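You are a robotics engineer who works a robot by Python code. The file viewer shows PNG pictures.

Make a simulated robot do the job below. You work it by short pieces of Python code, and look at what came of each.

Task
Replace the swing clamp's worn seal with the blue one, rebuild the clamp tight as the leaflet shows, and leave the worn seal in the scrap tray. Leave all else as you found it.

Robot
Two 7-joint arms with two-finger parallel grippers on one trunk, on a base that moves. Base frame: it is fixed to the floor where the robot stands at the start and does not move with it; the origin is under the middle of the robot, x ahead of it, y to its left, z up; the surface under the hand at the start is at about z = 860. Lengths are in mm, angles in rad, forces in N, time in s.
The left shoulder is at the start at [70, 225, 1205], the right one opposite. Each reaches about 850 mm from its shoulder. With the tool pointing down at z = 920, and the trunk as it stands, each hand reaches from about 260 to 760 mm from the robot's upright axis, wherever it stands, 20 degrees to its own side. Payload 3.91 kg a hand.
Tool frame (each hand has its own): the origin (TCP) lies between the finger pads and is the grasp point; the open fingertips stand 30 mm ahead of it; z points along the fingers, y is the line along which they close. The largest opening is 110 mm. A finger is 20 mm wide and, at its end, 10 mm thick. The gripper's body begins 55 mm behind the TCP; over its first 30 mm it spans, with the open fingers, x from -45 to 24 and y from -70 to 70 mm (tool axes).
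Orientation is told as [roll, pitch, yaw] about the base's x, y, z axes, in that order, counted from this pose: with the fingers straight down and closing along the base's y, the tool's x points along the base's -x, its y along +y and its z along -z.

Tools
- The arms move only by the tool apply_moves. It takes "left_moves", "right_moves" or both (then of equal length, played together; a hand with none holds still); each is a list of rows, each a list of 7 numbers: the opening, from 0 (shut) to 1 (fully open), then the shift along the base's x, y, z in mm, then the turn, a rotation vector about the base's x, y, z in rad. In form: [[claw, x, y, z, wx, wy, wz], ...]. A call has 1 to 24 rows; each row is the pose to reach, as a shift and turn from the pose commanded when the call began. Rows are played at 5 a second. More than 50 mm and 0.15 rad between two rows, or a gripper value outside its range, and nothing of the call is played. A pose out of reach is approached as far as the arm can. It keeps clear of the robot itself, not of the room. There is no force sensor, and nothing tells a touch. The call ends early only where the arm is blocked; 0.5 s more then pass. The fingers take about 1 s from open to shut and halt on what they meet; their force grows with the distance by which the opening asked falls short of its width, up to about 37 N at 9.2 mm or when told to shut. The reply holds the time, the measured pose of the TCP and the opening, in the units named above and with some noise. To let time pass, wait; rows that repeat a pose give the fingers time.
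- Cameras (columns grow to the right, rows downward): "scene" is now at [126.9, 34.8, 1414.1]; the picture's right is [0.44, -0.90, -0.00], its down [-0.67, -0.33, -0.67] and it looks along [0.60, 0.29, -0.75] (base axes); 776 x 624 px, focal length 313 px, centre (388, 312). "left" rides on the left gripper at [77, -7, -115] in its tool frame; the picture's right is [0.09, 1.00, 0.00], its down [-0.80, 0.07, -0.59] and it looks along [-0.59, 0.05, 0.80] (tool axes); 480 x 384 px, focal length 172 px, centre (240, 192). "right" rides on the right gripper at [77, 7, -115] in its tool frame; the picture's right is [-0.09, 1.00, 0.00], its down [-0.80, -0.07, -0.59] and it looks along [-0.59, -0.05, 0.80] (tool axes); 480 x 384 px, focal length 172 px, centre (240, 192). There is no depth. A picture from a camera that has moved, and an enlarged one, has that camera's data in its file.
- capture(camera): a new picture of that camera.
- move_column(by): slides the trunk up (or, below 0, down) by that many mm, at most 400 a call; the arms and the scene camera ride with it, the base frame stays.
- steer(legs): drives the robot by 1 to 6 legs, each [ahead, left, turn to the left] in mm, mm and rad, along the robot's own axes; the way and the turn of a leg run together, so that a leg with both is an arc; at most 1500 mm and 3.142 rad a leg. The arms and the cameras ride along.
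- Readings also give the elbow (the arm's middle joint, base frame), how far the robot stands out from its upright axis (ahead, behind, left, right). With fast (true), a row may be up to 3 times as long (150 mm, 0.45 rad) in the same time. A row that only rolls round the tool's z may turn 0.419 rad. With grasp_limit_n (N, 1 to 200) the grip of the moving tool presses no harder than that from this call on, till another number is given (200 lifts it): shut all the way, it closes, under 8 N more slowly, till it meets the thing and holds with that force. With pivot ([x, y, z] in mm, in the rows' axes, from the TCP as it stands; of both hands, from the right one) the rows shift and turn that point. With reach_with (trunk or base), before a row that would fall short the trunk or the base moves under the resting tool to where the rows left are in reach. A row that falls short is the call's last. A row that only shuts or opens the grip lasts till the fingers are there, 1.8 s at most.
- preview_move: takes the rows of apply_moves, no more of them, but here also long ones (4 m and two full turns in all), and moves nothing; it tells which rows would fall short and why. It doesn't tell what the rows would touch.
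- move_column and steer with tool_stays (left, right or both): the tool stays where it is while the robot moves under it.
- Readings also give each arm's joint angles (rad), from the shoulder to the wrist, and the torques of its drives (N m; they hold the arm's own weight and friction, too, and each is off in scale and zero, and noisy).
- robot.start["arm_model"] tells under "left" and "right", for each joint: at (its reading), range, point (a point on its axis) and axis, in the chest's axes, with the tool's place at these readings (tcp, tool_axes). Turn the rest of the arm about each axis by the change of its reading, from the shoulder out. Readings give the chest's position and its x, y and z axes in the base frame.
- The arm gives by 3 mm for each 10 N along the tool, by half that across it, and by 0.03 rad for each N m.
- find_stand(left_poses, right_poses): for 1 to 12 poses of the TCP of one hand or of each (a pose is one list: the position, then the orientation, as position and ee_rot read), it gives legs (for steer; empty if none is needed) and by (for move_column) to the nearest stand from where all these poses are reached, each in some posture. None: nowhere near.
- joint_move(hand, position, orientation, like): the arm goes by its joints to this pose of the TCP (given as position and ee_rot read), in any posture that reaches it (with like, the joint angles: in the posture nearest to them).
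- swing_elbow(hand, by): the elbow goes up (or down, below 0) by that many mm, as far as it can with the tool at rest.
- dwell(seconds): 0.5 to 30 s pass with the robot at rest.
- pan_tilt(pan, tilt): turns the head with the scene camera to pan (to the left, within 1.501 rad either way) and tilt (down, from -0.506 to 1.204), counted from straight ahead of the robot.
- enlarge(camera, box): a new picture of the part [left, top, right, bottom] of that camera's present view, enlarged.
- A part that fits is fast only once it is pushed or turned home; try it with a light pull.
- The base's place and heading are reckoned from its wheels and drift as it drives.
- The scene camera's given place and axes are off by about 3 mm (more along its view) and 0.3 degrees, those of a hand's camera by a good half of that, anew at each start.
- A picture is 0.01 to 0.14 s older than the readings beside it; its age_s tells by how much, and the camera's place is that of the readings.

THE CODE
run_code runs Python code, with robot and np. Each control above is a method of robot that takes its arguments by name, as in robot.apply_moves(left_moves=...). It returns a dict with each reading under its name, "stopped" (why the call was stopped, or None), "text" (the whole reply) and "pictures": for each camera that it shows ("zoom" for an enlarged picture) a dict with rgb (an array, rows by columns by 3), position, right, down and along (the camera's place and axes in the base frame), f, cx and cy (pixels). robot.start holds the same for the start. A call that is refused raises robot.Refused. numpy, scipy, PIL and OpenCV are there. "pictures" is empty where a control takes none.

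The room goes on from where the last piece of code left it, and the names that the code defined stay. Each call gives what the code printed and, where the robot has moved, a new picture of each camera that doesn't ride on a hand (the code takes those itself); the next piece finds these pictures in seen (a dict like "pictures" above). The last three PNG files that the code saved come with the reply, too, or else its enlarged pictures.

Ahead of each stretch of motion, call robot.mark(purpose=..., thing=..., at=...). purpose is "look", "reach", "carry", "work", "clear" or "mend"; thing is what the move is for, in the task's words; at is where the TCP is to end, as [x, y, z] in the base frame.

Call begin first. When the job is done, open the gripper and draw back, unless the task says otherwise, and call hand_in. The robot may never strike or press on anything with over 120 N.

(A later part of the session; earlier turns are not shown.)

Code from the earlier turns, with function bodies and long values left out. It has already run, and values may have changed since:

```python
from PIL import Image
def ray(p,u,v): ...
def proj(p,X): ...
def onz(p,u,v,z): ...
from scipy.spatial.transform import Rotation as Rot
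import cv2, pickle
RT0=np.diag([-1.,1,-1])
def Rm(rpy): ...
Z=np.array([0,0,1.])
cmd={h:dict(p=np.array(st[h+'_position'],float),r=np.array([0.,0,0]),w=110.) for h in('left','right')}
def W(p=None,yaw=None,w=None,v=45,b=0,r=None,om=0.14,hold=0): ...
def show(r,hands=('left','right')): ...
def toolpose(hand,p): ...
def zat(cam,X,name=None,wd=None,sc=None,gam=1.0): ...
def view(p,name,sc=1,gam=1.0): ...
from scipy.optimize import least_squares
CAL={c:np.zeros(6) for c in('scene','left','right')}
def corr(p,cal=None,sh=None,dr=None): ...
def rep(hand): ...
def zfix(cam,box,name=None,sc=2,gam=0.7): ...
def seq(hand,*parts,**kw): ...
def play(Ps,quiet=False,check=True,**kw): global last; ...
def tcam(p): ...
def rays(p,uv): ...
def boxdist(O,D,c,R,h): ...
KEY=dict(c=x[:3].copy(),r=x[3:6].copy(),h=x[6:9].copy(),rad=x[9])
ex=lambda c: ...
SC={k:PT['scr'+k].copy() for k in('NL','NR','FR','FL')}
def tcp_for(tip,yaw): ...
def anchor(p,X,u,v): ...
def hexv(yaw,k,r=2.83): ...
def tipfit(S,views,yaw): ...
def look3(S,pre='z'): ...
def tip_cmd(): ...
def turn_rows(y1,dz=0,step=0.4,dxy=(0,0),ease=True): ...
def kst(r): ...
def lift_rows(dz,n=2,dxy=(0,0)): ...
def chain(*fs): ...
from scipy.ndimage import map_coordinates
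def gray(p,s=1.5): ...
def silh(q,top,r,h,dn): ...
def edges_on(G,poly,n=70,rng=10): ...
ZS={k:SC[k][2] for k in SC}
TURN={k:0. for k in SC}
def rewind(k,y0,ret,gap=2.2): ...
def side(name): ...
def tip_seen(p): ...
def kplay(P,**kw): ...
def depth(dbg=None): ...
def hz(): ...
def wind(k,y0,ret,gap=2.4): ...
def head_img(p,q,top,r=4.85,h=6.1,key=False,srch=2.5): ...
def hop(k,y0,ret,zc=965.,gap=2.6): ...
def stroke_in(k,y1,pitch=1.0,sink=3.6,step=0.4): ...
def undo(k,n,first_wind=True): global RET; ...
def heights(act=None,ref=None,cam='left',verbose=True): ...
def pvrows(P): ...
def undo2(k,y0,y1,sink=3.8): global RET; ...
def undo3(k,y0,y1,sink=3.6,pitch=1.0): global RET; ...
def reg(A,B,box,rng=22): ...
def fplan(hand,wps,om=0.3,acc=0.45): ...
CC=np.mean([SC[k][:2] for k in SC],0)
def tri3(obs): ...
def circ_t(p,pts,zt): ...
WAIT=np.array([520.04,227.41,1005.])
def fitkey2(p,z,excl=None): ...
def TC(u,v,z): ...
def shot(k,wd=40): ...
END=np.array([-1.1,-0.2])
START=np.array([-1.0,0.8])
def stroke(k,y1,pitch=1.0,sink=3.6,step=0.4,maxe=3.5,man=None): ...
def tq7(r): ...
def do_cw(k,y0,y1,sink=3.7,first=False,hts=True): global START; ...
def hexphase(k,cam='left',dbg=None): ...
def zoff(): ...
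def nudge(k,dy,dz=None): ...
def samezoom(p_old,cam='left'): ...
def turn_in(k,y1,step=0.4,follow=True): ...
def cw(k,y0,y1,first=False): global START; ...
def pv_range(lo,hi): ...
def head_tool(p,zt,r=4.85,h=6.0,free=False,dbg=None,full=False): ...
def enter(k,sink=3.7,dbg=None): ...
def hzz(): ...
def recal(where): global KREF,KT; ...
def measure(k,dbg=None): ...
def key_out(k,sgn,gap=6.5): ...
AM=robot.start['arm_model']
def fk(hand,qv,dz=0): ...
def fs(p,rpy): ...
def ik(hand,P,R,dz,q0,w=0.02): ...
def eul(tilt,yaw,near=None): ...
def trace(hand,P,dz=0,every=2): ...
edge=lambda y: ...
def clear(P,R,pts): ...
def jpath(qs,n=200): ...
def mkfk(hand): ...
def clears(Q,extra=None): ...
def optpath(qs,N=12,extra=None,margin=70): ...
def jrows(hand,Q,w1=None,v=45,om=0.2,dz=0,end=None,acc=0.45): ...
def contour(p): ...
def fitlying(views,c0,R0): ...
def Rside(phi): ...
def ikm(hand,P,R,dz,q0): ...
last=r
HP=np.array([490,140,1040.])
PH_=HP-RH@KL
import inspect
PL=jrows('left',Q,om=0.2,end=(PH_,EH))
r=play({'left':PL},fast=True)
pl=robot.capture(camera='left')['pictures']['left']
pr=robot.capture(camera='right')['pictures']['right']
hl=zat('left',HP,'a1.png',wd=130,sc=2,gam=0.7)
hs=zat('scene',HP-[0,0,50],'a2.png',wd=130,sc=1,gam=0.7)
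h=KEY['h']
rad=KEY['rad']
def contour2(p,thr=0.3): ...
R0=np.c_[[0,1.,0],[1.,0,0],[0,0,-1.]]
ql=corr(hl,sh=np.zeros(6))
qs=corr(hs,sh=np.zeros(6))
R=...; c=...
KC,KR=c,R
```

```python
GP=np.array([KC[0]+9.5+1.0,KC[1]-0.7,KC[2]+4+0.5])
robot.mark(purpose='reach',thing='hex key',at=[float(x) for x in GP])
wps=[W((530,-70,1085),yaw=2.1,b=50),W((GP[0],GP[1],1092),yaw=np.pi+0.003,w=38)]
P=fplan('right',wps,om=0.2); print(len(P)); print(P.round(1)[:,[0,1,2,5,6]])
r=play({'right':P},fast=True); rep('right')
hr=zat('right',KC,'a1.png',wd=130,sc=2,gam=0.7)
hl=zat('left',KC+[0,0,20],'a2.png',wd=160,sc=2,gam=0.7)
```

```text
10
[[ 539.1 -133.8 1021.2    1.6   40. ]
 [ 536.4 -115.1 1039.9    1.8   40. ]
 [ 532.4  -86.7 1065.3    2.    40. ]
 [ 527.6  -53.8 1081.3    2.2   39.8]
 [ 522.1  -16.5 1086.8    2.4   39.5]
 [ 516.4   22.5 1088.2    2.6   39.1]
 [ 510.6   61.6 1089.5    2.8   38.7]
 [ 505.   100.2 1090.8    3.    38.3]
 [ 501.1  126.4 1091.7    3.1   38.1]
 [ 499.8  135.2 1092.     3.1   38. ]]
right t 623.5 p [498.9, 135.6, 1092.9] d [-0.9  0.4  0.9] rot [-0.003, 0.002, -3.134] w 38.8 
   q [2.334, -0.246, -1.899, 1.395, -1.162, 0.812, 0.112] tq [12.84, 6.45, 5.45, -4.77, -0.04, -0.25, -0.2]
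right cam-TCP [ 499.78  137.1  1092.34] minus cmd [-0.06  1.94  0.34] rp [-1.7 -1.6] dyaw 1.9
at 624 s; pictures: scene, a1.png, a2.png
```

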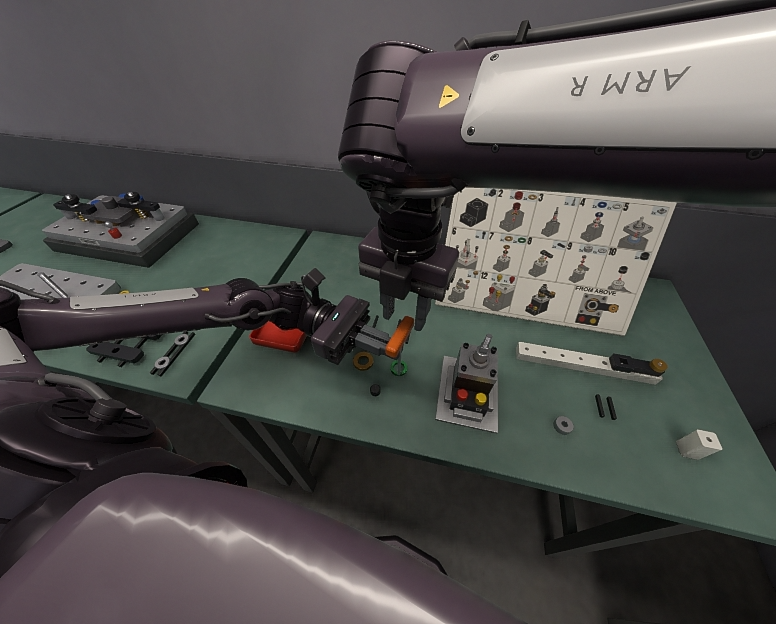

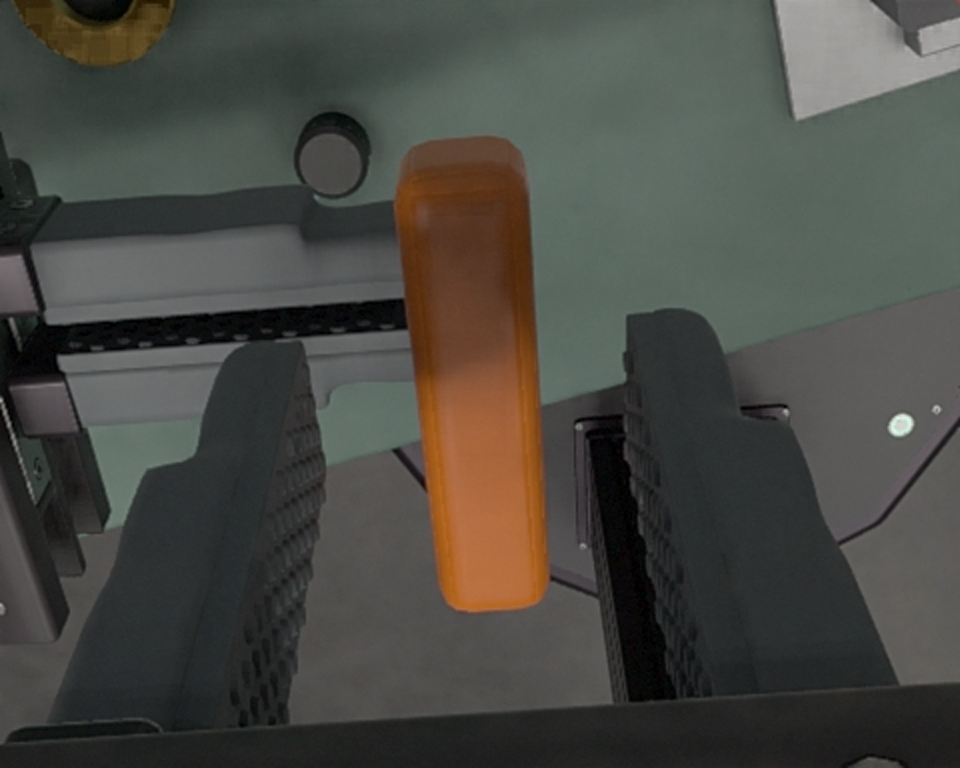

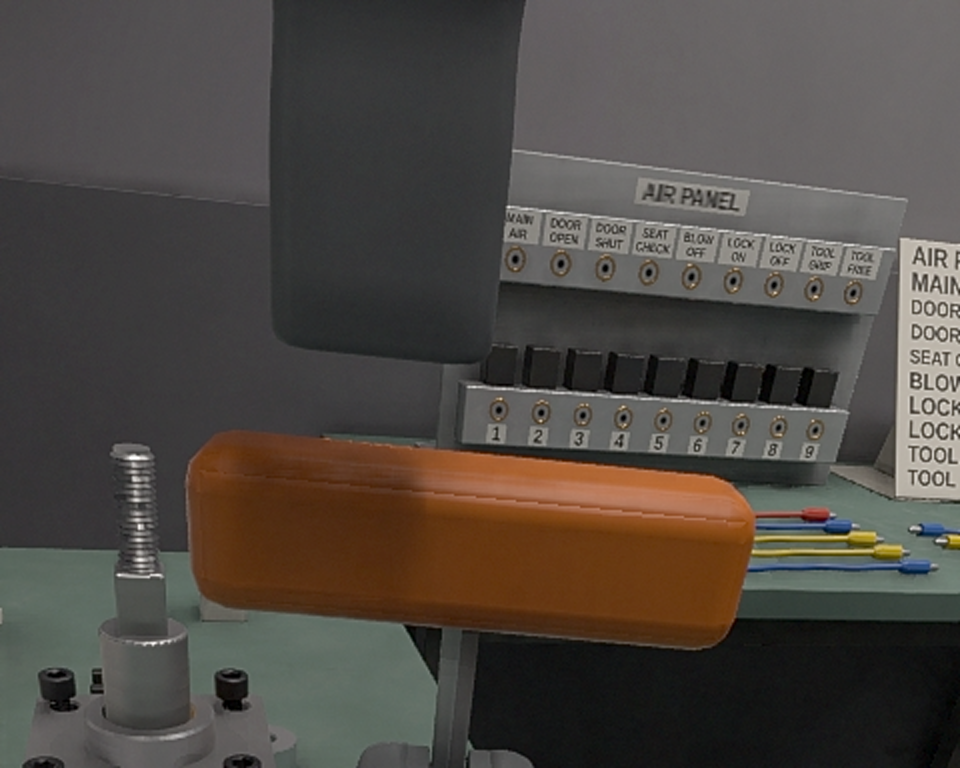

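```python
R0t=np.c_[[0,-1.,0],[1.,0,0],[0,0,1.]]; print(np.linalg.det(R0t))
def fit_t(p,c0,zs=0.5,excl=None,ts=0.006):
    C=contour2(p)
    if excl: C=C[~excl(C)]
    O,D=rays(tcam(p),C)
    def f(x):
        R=Rot.from_rotvec(x[3:]).as_matrix()@R0t
        return np.r_[(boxdist(O,D,x[:3],R,h-rad)-rad)/0.3,(x[2]-c0[2])/zs,x[3]/ts,x[4]/ts]
    s=least_squares(f,np.r_[c0,0,0,0],loss='soft_l1',x_scale=[1,1,1,.01,.01,.01]); return s.x.round(3),round(np.abs(s.fun).mean()*0.3,3)
print(fit_t(hr,[-9.5,0,53.3])); print(fit_t(hr,[-9.5,0,53.3],zs=10,ts=0.05))
ql=corr(hl,sh=np.zeros(6)); c,R,cost=fitlying([(ql,contour2(hl),None)],KC,R0); print(c)
def ony(q,u,v,y):
    o,d=ray(q,u,v); return o+d*(y-o[1])/d[1]
for u,v in [(271,300),(498,300),(390,355)]: print(ony(ql,u,v,135.9+19.4+7).round(1))
```

```text
1.0
(array([-12.628,   0.457,  52.838,   0.   ,  -0.001,   0.001]), np.float64(0.138))
(array([-12.482,   0.466,  52.495,   0.   ,   0.003,   0.001]), np.float64(0.136))
[ 488.245  135.571 1040.166]
[ 510.6  162.3 1066.8]
[ 489.2  162.3 1068.8]
[ 499.1  162.3 1063.4]
at 624 s; pictures: none, as the robot has not moved
```

```python
c=cmd['right']['p']; GP=c+[-3.4,-0.46,-47.7]
r=seq('right',[W(c+[-3.0,-0.46,-20],b=12,v=25),W(GP,w=27,v=18)],('g',0))
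show(r,('left',))
hr=zfix('right',(150,90,330,234),'a1.png')
hl=zat('left',KC+[0,0,-5],'a2.png',wd=160,sc=2,gam=0.7)
hs=zat('scene',KC-[0,0,50],'a3.png',wd=130,sc=1,gam=0.7)
```

```text
right t 625.2 p [494.8, 135.8, 1044.8] d [-1.6  1.1  0.5] rot [-0.001, 0.002, -3.134] w 17.2 
   q [2.234, -0.248, -1.916, 1.45, -1.119, 0.693, 0.169] tq [13.86, 4.75, 6.2, -4.35, -0.06, -0.03, -0.24]
left t 625.2 p [487.9, 165.3, 1000.1] d [-2.4  1.8  1.1] rot [2.995, 1.571, -1.719] w 4.3 
   q [0.457, 1.433, -0.956, 1.963, -0.166, 1.059, -2.224] tq [8.06, 9.6, 7.85, 2.24, 1.53, 0.6, 0.11]
at 625 s; pictures: scene, a1.png, a2.png, a3.png
```

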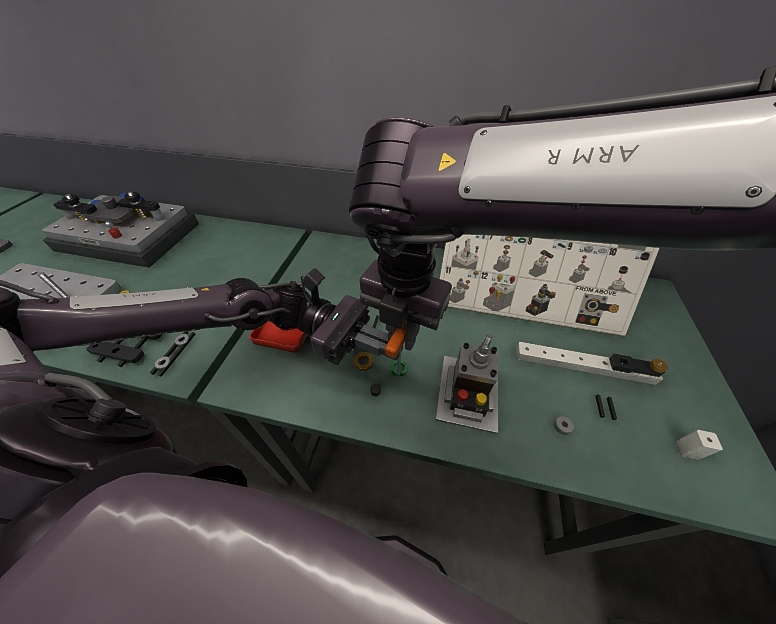

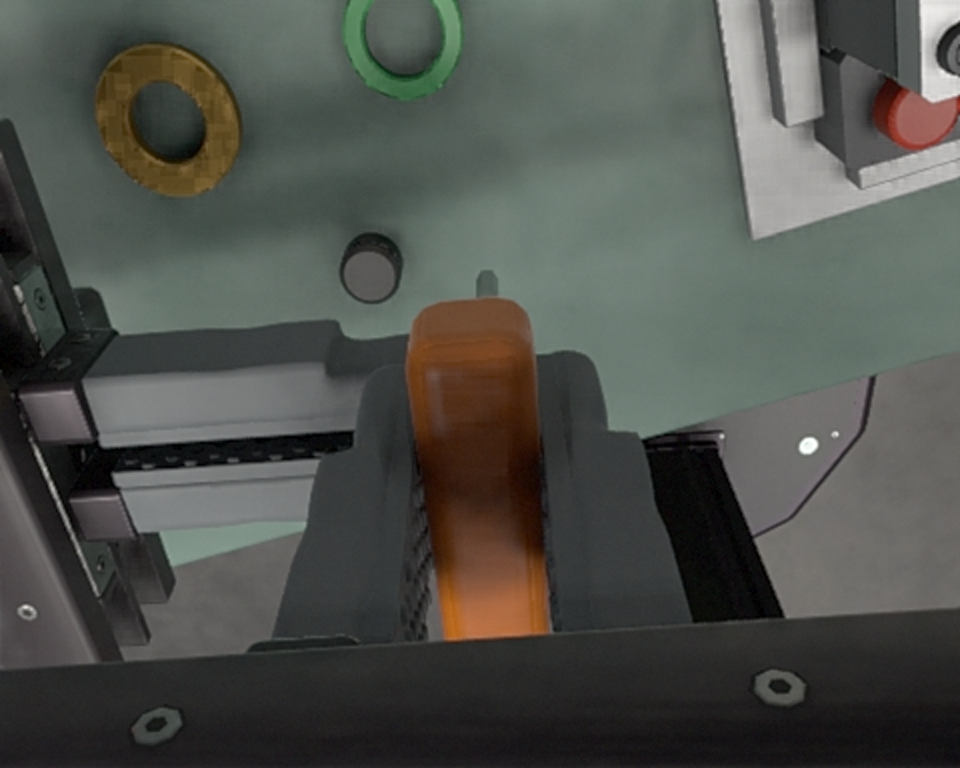

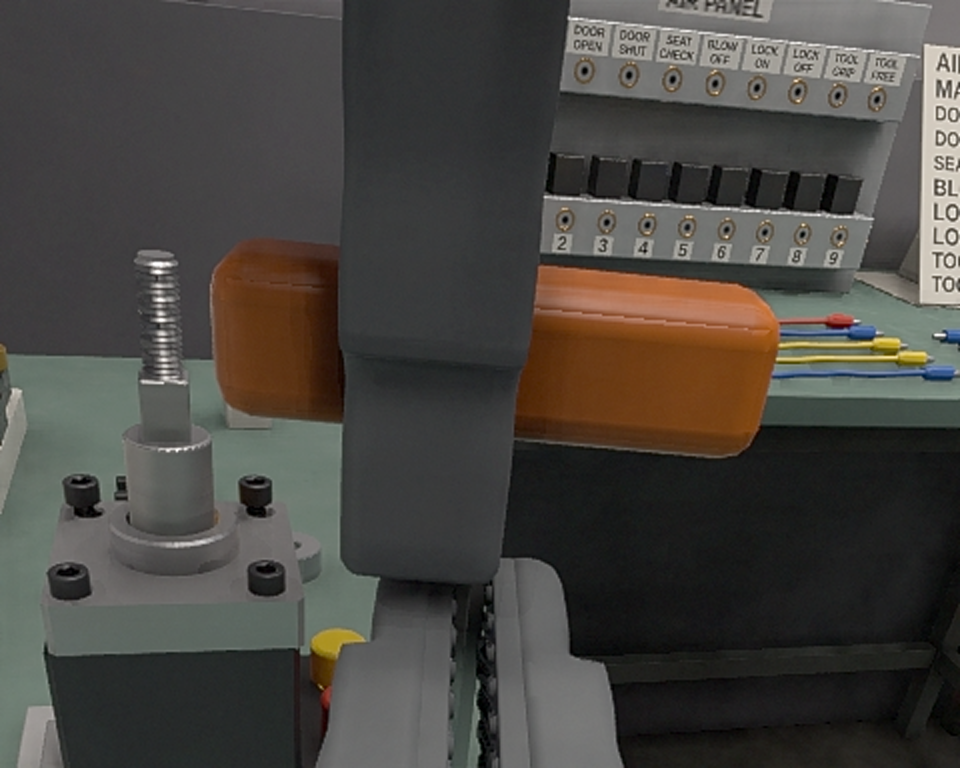

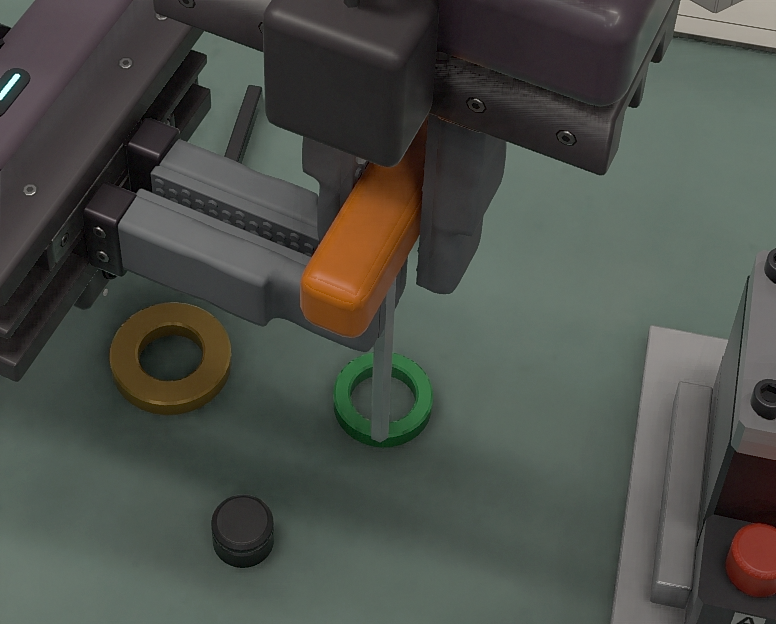

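```python
print(np.round(AM['left']['range'],2))
q0=np.array(last['left_joint angles'])
print(fk('left',q0,0)[0])
Rw=Rm([0,0,-0.1])@RT0
sols=[]
rng=np.random.default_rng(0)
for s in [q0,np.array([2.33,0.89,-2.26,2.08,-1.29,0.36,2.55])]+[q0+rng.normal(0,0.9,7) for i in range(14)]:
    x,e=ikm('left',WAIT,Rw,0,s)
    if e<0.3 and not any(np.abs(x-y).max()<0.15 for y in sols):
        sols.append(x); print(x.round(2),round(e,3),'elbow',fk('left',x,0)[2][3].round(0),'dist',np.abs(x-q0).max().round(2))
```

```text
[[-1.15  2.97]
 [-0.4   2.57]
 [-2.57  2.57]
 [ 0.03  2.51]
 [-1.47  1.47]
 [-2.01  2.01]
 [-3.    3.  ]]
[ 485.504  164.396 1004.097]
[ 2.27  0.88 -2.21  2.05 -1.31  0.34  2.55] 0.0 elbow [ 330.  438. 1329.] dist 4.77
at 625 s; pictures: none, as the robot has not moved
```

```python
robot.mark(purpose='clear',thing='hex key',at=[490,195,999])
c=cmd['left']
P=np.array([np.r_[c['p'],c['r'],22.]]+[np.r_[c['p']+[0,d,0],c['r'],w] for d,w in [(6,26),(18,32),(28,38),(31.5,40)]])
r=play({'left':P}); show(r,('right',))
hr=zfix('right',(150,90,330,234),'a1.png')
kb=zfix('right',(215,120,265,160),'a2.png',gam=0.6)
hl=zat('left',KC+[0,0,-45],'a3.png',wd=240,sc=2,gam=0.7)
hs=zat('scene',KC-[0,0,50],None,wd=130,sc=1,gam=0.7)
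```

```text
left t 627.7 p [488.9, 196.6, 1000.4] d [-1.4  1.6  1.4] rot [-2.177, 1.566, -0.607] w 40.5 
   q [0.436, 1.482, -0.951, 1.918, -0.129, 1.148, -2.211] tq [7.37, 10.64, 7.56, 1.73, 1.32, 0.58, 0.04]
right t 627.7 p [494.5, 136.1, 1044.8] d [-1.9  1.4  0.5] rot [-0.001, 0.002, -3.134] w 17.2 
   q [2.234, -0.246, -1.915, 1.452, -1.117, 0.691, 0.171] tq [13.58, 5.07, 5.81, -4.74, -0.12, -0.15, -0.21]
at 628 s; pictures: scene, a1.png, a2.png, a3.png
```

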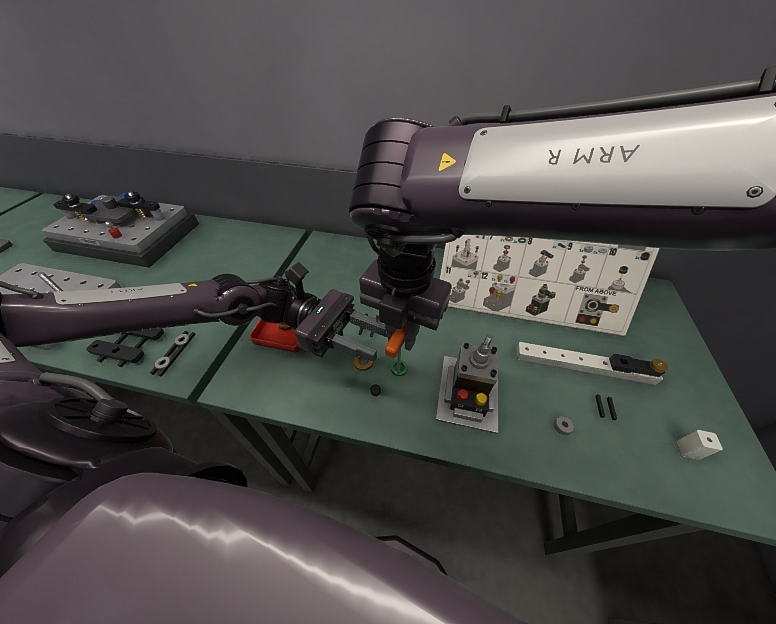

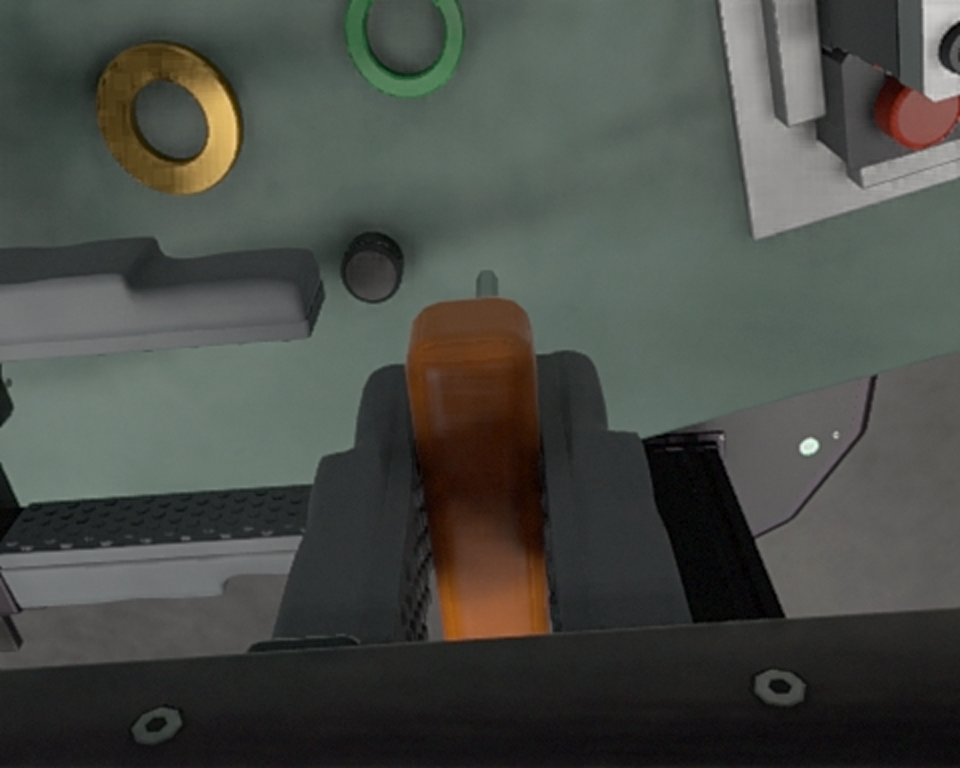

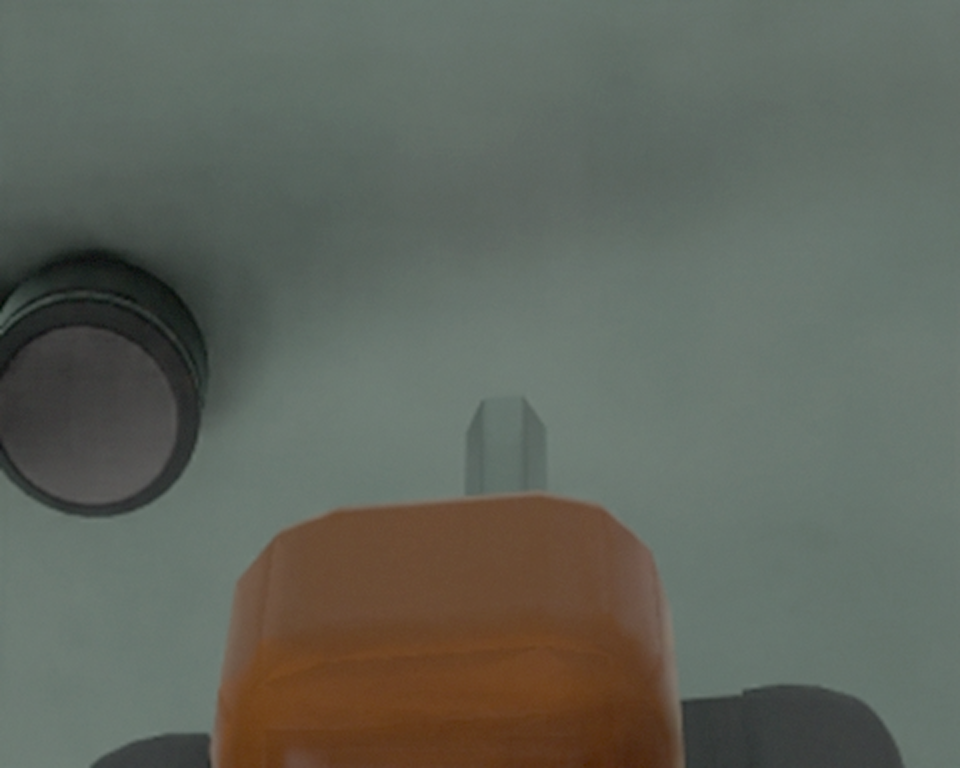

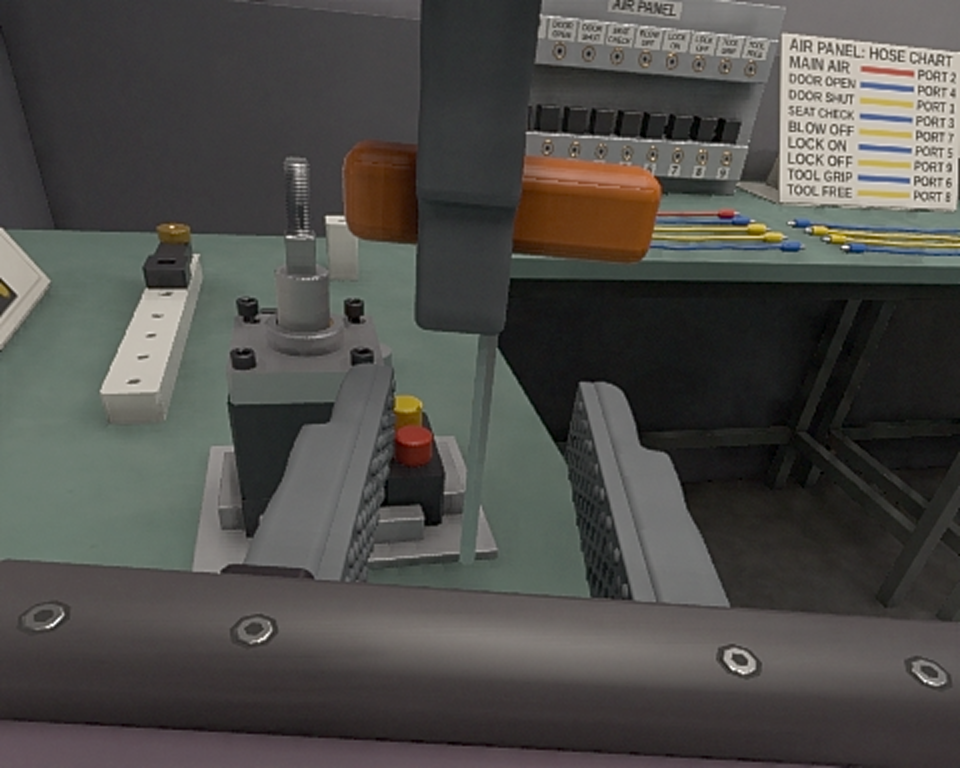

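```python
q=tcam(kb)
for z in (112.8,113.8,114.8):
    pts=np.array([onz(q,u,v,z) for u,v in [(466,433),(547,429),(482,399),(524,397)]]); print(z,pts[:,:2].round(2).tolist(),(pts[:2].mean(0)).round(2))
C=contour2(hr); print(fit_t(hr,[-8.8,0,5],zs=10,excl=lambda c:c[:,1]>360,ts=0.003)); print(fit_t(hr,[-8.8,0,5],zs=0.1,excl=lambda c:c[:,1]>360,ts=0.003))
Pt,Rt=toolpose('right',hr); print(Pt)
ql=corr(hl,sh=np.zeros(6)); 
im=cv2.GaussianBlur(hl['rgb'],(0,0),0.8).astype(float); s=(im[...,0]-im[...,2])/(im[...,0]+im[...,2]+10); m=((s>0.18)&(im[...,0]>im[...,1]*1.18)).astype(np.uint8); m[:,:330]=0; m[:,680:]=0; m[280:]=0; m[:130]=0
m=cv2.morphologyEx(m,cv2.MORPH_OPEN,np.ones((15,15),np.uint8)); cs,_=cv2.findContours(m,cv2.RETR_EXTERNAL,cv2.CHAIN_APPROX_NONE); C=np.vstack([c[:,0] for c in cs])+0.5; C=C[(C[:,0]<408)|(C[:,0]>532)][::7]
c,R,cost=fitlying([(ql,C,np.array([467,561.]))],KC,R0); print(c.round(2),R[:,2].round(4),cost,'in tool',(Rt.T@(c-Pt)).round(2),(Rt.T@(c+108.8*R[:,2]-Pt)).round(2))
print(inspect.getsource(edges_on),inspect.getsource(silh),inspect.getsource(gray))
```

```text
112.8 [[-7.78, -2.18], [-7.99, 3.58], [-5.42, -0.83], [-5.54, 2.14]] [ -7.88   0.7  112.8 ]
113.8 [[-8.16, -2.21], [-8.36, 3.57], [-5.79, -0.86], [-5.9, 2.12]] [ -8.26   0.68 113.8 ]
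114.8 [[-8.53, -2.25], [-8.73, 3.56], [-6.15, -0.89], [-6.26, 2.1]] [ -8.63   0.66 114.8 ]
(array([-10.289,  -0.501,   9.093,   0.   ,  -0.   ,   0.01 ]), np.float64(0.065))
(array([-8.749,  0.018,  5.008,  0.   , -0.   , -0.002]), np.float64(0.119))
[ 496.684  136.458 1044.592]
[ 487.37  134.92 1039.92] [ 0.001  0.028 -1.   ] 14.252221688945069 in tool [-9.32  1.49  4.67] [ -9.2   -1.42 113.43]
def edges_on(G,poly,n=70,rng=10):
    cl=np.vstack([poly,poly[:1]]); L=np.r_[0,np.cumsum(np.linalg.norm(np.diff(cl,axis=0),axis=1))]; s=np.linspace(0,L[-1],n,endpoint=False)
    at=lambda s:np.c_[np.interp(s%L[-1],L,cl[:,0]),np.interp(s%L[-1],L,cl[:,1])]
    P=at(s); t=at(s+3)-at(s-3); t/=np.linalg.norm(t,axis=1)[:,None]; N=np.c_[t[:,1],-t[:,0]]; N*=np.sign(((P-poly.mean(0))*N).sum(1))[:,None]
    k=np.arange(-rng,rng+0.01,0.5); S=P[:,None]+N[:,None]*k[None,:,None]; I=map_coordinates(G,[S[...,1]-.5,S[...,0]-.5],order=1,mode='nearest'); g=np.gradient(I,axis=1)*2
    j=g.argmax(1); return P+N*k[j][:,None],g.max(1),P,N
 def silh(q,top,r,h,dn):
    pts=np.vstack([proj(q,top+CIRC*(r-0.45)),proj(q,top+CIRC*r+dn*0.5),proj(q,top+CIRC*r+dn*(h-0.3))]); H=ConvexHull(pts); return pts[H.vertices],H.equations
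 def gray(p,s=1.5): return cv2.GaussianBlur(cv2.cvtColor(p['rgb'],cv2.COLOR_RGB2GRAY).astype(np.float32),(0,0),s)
at 628 s; pictures: none, as the robot has not moved
```

```python
KT=np.array([-8.28,0.66,113.8]); KREF=KT[:2].copy(); KB=(215,120,265,160); print('END',END,'TURN',TURN)
def tip_seen(p):
    q=tcam(p); G=gray(p,1.0); a=KT+[0,-2.88,0]; b=KT+[2.45,-1.44,0]; c_=KT+[2.45,1.44,0]; d=KT+[0,2.88,0]
    segs=[(a-[0,0,8],a),(a,b),(b,c_),(c_,d),(d,d-[0,0,8])]; P=[];N=[]; cen=proj(q,KT-[0,0,4])
    for s,e in segs:
        A,B=proj(q,s),proj(q,e); t=(B-A)/np.linalg.norm(B-A); n=np.array([t[1],-t[0]]); n*=np.sign(((A+B)/2-cen)@n)
        for f_ in np.linspace(0.1,0.9,9): P.append(A+(B-A)*f_); N.append(n)
    P=np.array(P)-0.5;N=np.array(N); best=None
    for du in np.arange(-16,16.1,1):
        for dv in np.arange(-22,22.1,1):
            A=P+[du,dv]+2*N; B=P+[du,dv]-2*N
            v=np.clip(map_coordinates(G,[B[:,1],B[:,0]],order=1)-map_coordinates(G,[A[:,1],A[:,0]],order=1),-5,35).mean()
            if best is None or v>best[0]: best=(v,du,dv)
    return onz(q,*(proj(q,KT)+best[1:]),KT[2])[:2]-KT[:2],best[0]
def hedge(p):
    """handle's end edge row and its side columns in the tip window"""
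    im=cv2.GaussianBlur(p['rgb'],(0,0),1.5).astype(float); s=(im[...,0]-im[...,1])/(im[...,0]+im[...,1]+10)
    def cross(a,i0): 
        i=i0+np.argmax(a[i0:]>0.08); return i-(a[i]-0.08)/(a[i]-a[i-1])
    v=np.median([cross(s[:,u],380) for u in range(360,440,4)]); vv=int(v)+130
    l=cross(s[vv],120); r_=959-cross(s[vv,::-1],200); return np.array([v,(l+r_)/2,r_-l])
HE0=hedge(kb); print(HE0)
def head_tool(p,zt,r=4.85,h=6.0,free=False,dbg=None,full=False):
    q=tcam(p); G=gray(p); G2=gray(p,1.0); tipuv=proj(q,KT); sc=p['f']/253; hv=hedge(p)[0]-14
    ok=lambda E:~((np.abs(E[:,0]-tipuv[0])<3.5*sc)&(E[:,1]>tipuv[1]-3.2*sc))&(E[:,1]<hv)
    c0=np.array([KT[0],KT[1],zt]); cen=proj(q,c0)
    pol,_=silh(q,c0,r,h,Z); _,_,P,N=edges_on(G,pol,n=110); low=P[:,1]>cen[1]-1.2*sc
    a_=np.linspace(-1.1,1.1,25); Rg=proj(q,c0+np.c_[r*np.cos(a_),r*np.sin(a_),0*a_+0.45]); Rn=(Rg-cen)/np.linalg.norm(Rg-cen,axis=1)[:,None]
    S=lambda G,E:map_coordinates(G,[E[:,1]-.5,E[:,0]-.5],order=1,mode='nearest'); best=None
    for du in np.arange(-4*sc,4*sc,2):
        for dv in np.arange(-4.5*sc,4.5*sc,2):
            Q=P+[du,dv]; m=ok(Q); Ia=S(G,Q[m]+2.5*N[m]); Ib=S(G,Q[m]-2.5*N[m]); c=np.clip((Ia-Ib)/(Ia+Ib),0,0.2)
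            if low[m].sum()<8: continue
            v=c[low[m]].mean()+0.25*c[~low[m]].mean()
            E=Rg+[du,dv]; Ia=S(G2,E-5*Rn); Ib=S(G2,E); v+=0.8*np.clip((Ia-Ib)/(Ia+Ib),0,0.15).mean()
            if best is None or v>best[0]: best=(v,du,dv)
    x=onz(q,*(cen+best[1:]),zt)[:2]; x0=x.copy()
    for rng in (4,3):
        pol,_=silh(q,np.r_[x,zt],r,h,Z); E,g,P,N=edges_on(G,pol,n=110,rng=rng); m=ok(P)&(g>2.0)&(P[:,1]>proj(q,np.r_[x,zt])[1]-2.5*sc); E=E[m]
        def f(y):
            _,eq=silh(q,np.r_[y,zt],r,h,Z); return np.r_[(E@eq[:,:2].T+eq[:,2]).max(1),(y-x0)*8]
        s=least_squares(f,x,loss='cauchy',f_scale=1.2,x_scale=0.1); x=s.x
    if dbg is not None:
        im=np.clip(p['rgb']*1.4,0,255).astype(np.uint8)
        for u,v in E: cv2.circle(im,(int(u),int(v)),1,(255,0,0),-1)
        cv2.polylines(im,[silh(q,np.r_[x,zt],r,h,Z)[0].round().astype(np.int32)],True,(0,255,0),1)
        if isinstance(dbg,list): dbg.append(im[260:520,380:630])
        else: Image.fromarray(im[230:550,345:665]).resize((640,640)).save(dbg)
    return np.r_[x,r,h],len(E),np.median(np.abs(s.fun))
def recal(where):
    d=hedge(zfix('right',KB,gam=0.6))-HE0
    if abs(d[0])>4 or abs(d[1])>5: print('   HANDLE MOVED',where,d.round(1)); raise RuntimeError('key moved in the fingers')
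    return False
def tip_plan(wps,om=0.3):
    c0=dict(cmd['right']); cmd['right']=dict(c0,p=tip_cmd()); P=fplan('right',wps,om=om); cmd['right']=c0
    for s in P: s[:3]=tcp_for(s[:3],s[5])
    return P
y0=0.175+np.pi/6+5*np.pi/3; k='NR'; t0=tip_cmd(); tg=np.r_[SC[k][:2]-START,ZS[k]+5.5]
P=tip_plan([W(t0+[4,-25,46],yaw=3.75,b=30),W(tg+[-14,22,9],yaw=y0-0.45,b=20),W(tg,yaw=y0,v=25)],om=0.3)
print(y0); print(np.array([np.r_[s[:3]+Rm(s[3:6])@RT0@KT,s[5]] for s in P]).round(1)); print(pvrows(P))
```

```text
END [-1.1 -0.2] TURN {'NL': np.float64(26.167999999999996), 'NR': 0.0, 'FR': 0.0, 'FL': np.float64(29.385987755982992)}
[505.338 447.298 427.34 ]
5.934586531581288
[[488.6 131.4 935.2   3.2]
 [489.8 123.7 949.4   3.4]
 [492.8 111.1 965.8   3.7]
 [497.9  96.4 973.9   4. ]
 [504.3  80.4 975.8   4.3]
 [511.3  64.  975.4   4.5]
 [518.3  47.6 975.1   4.8]
 [525.3  31.1 974.7   5.1]
 [532.6  15.1 973.4   5.4]
 [540.6   0.4 969.9   5.7]
 [546.3  -8.9 966.4   5.9]
 [548.2 -11.9 965.2   5.9]]
every row is in reach
at 628 s; pictures: scene
```

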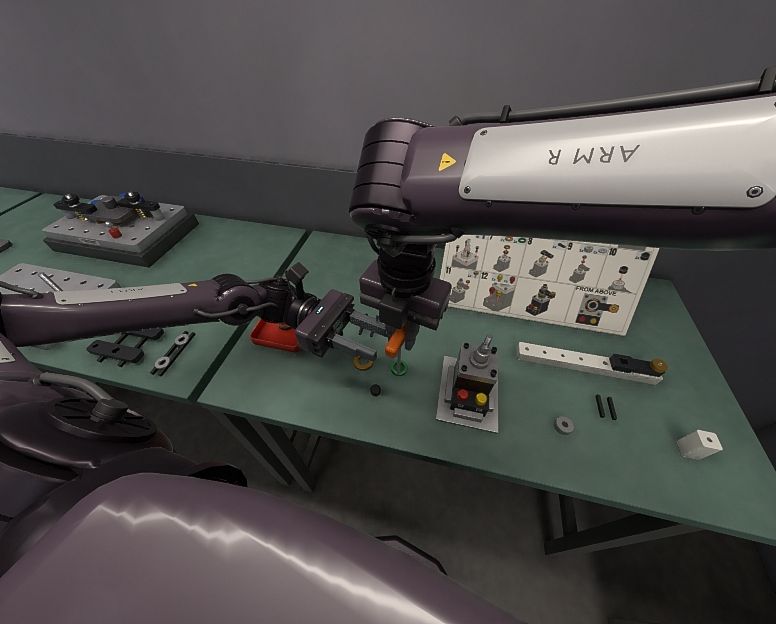

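```python
ims=[hexphase(k,'scene') for k in ('NR','FR','NL','FL')]
Image.fromarray(np.vstack([np.hstack(ims[:2]),np.hstack(ims[2:])])).save('a1.png')
zat('left',np.r_[CC,955],'a2.png',wd=70,sc=2,gam=0.6)
zat('scene',np.r_[CC,955],'a3.png',wd=70,sc=1,gam=0.6)
```

```text
at 628 s; pictures: a1.png, a2.png, a3.png
```

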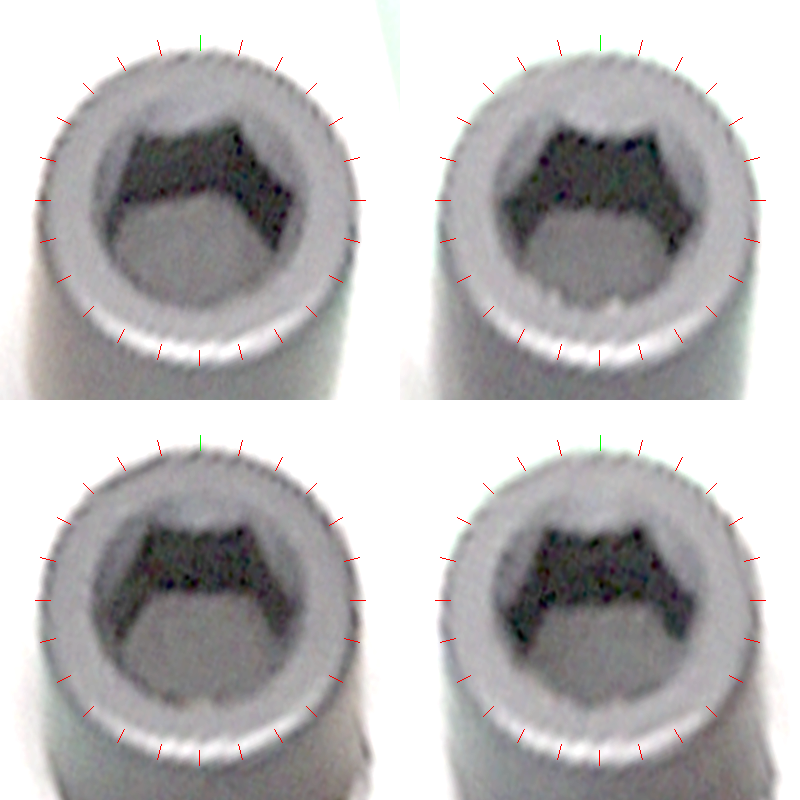

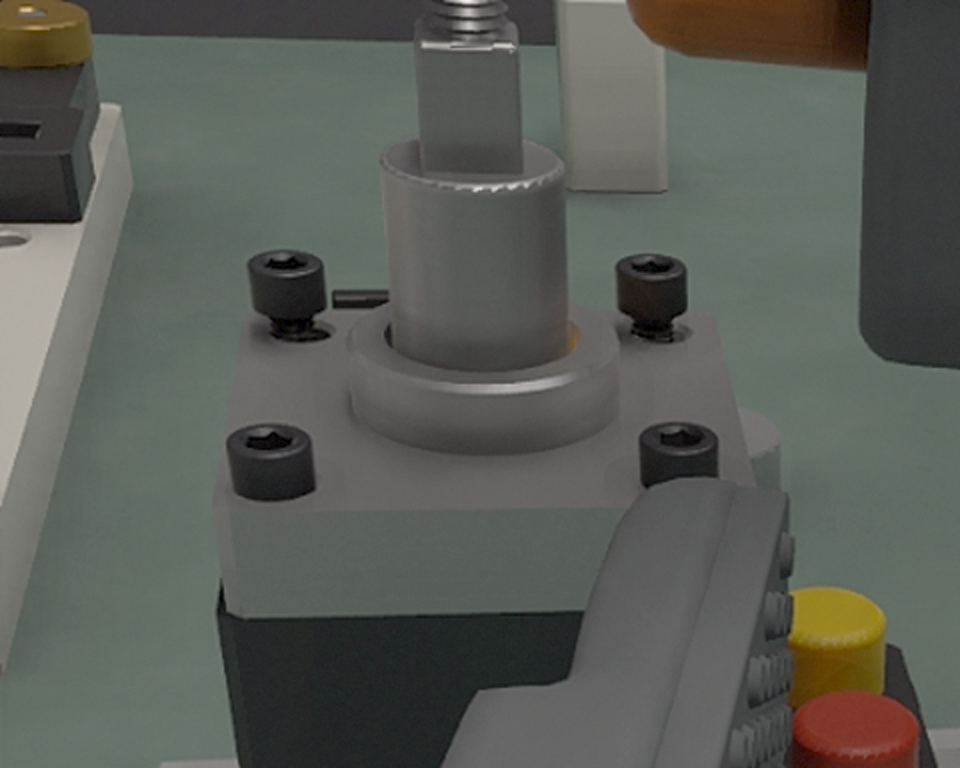

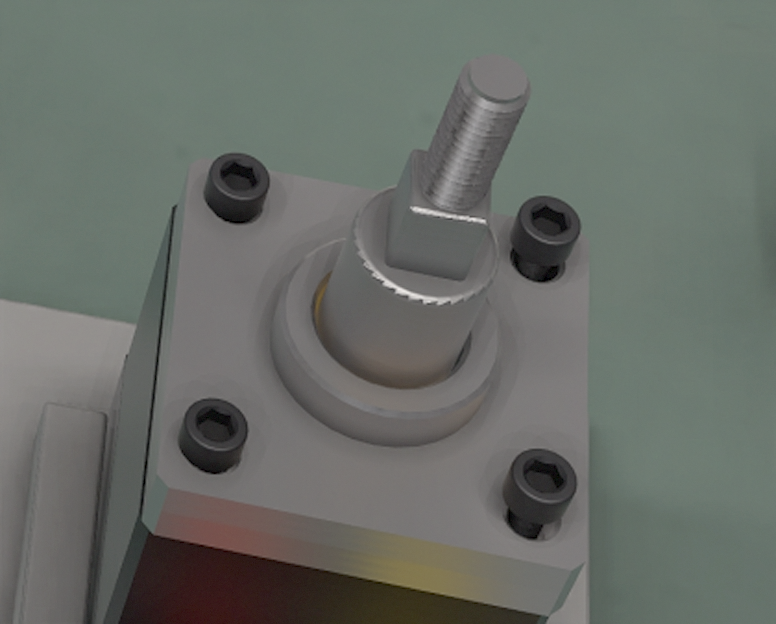

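```python
robot.mark(purpose='carry',thing='hex key',at=[float(x) for x in P[-1,:3]])
r=play({'right':P},fast=True); kst(r)
e,gap,n,res,p=measure('NR',dbg='a1.png'); print(e,gap,n,res,tip_seen(p)); view(p,'a2.png')
zat('left',np.r_[SC['NR'][:2],962],'a3.png',wd=50,sc=2,gam=0.6)
print(pvrows(turn_rows(0.05))[:40])
```

```text
right t 630.5 p [541.9, -9.3, 1079.0] d [1.7 0.4 0. ] rot [-0.001, -0.004, -0.345] w 17.2 
   q [2.609, 0.007, -2.353, 1.794, -0.6, 0.859, -2.566] tq [13.36, 4.43, 3.64, -5.93, -0.09, -0.22, -0.2]
t 630.5 yaw 5.93 d [1.7 0.4 0. ] rp [-0.001, -0.004] dyaw 0.004 w 17.2 tq [13.36, 4.43, 3.64, -5.93, -0.09, -0.22, -0.2] j7 -2.566
[-2.279 -0.804  0.   ] 5.746791169312431 36 0.25046573875353495 (array([ 0.152, -0.059]), np.float32(24.28173))
every row is in reach
at 631 s; pictures: scene, a1.png, a2.png, a3.png
```

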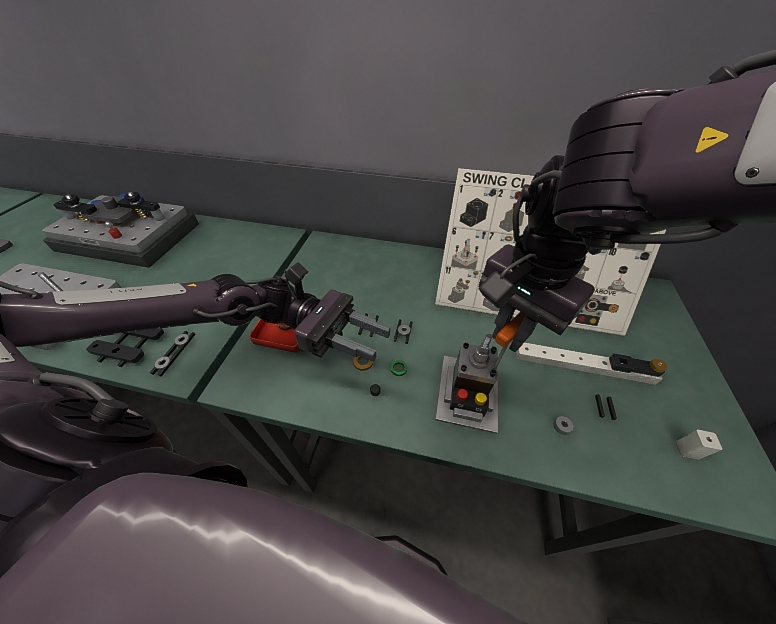

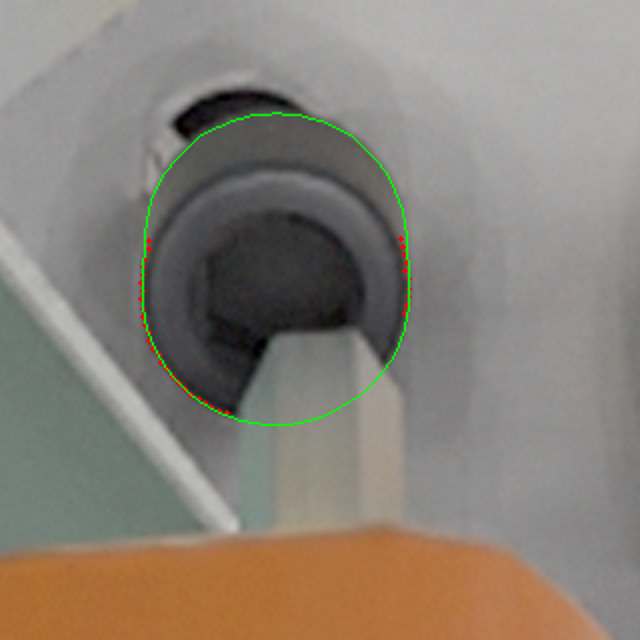

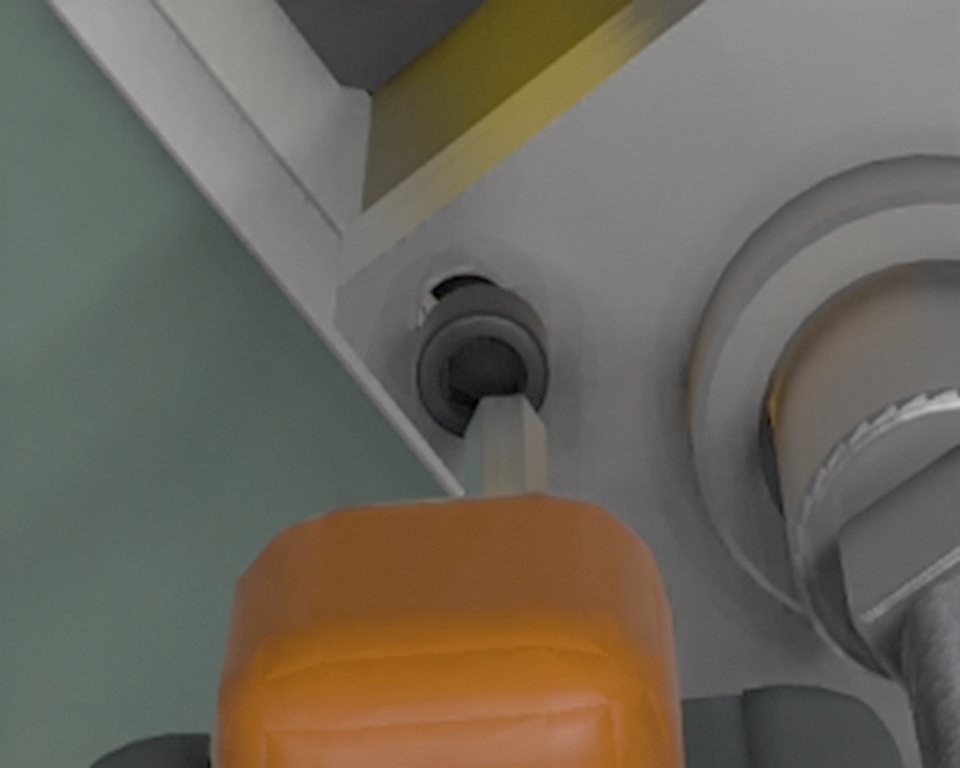

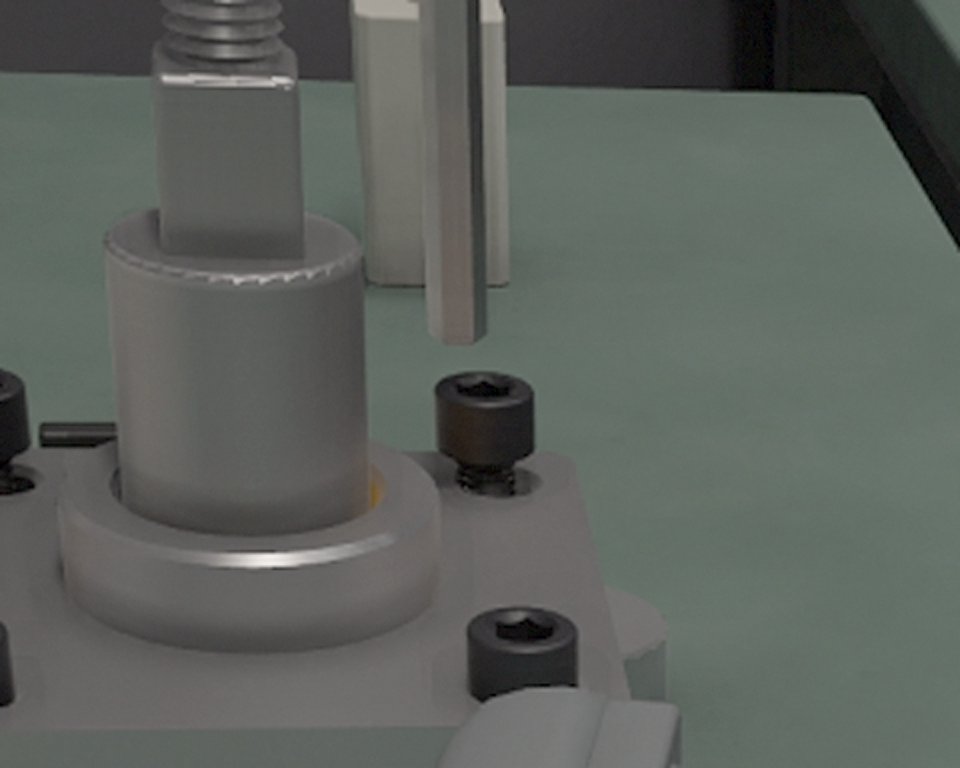

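```python
k='NR'
robot.mark(purpose='work',thing='cover screw (near right)',at=[float(x) for x in tcp_for(np.r_[SC[k][:2],956],y0)])
off,d,s,z=enter(k,dbg='a1.png'); print(off); kst(last)
depth('a2.png'); zat('left',np.r_[SC['NR'][:2],962],'a3.png',wd=50,sc=2,gam=0.6);
```

```text
NR hover [-2.28 -0.8 ] 5.7 | near [ 0.39 -0.42] 2.1 fit 40 0.46 | in: depth 2.5 side -0.19 z 0.9
[0.555 1.179]
t 632.2 yaw 5.93 d [-0.7  2.3  1.3] rp [-0.003, -0.004] dyaw 0.002 w 17.2 tq [12.93, 4.09, 2.48, -5.39, -0.01, -0.32, -0.28] j7 -2.557
at 632 s; pictures: scene, a1.png, a2.png, a3.png
```

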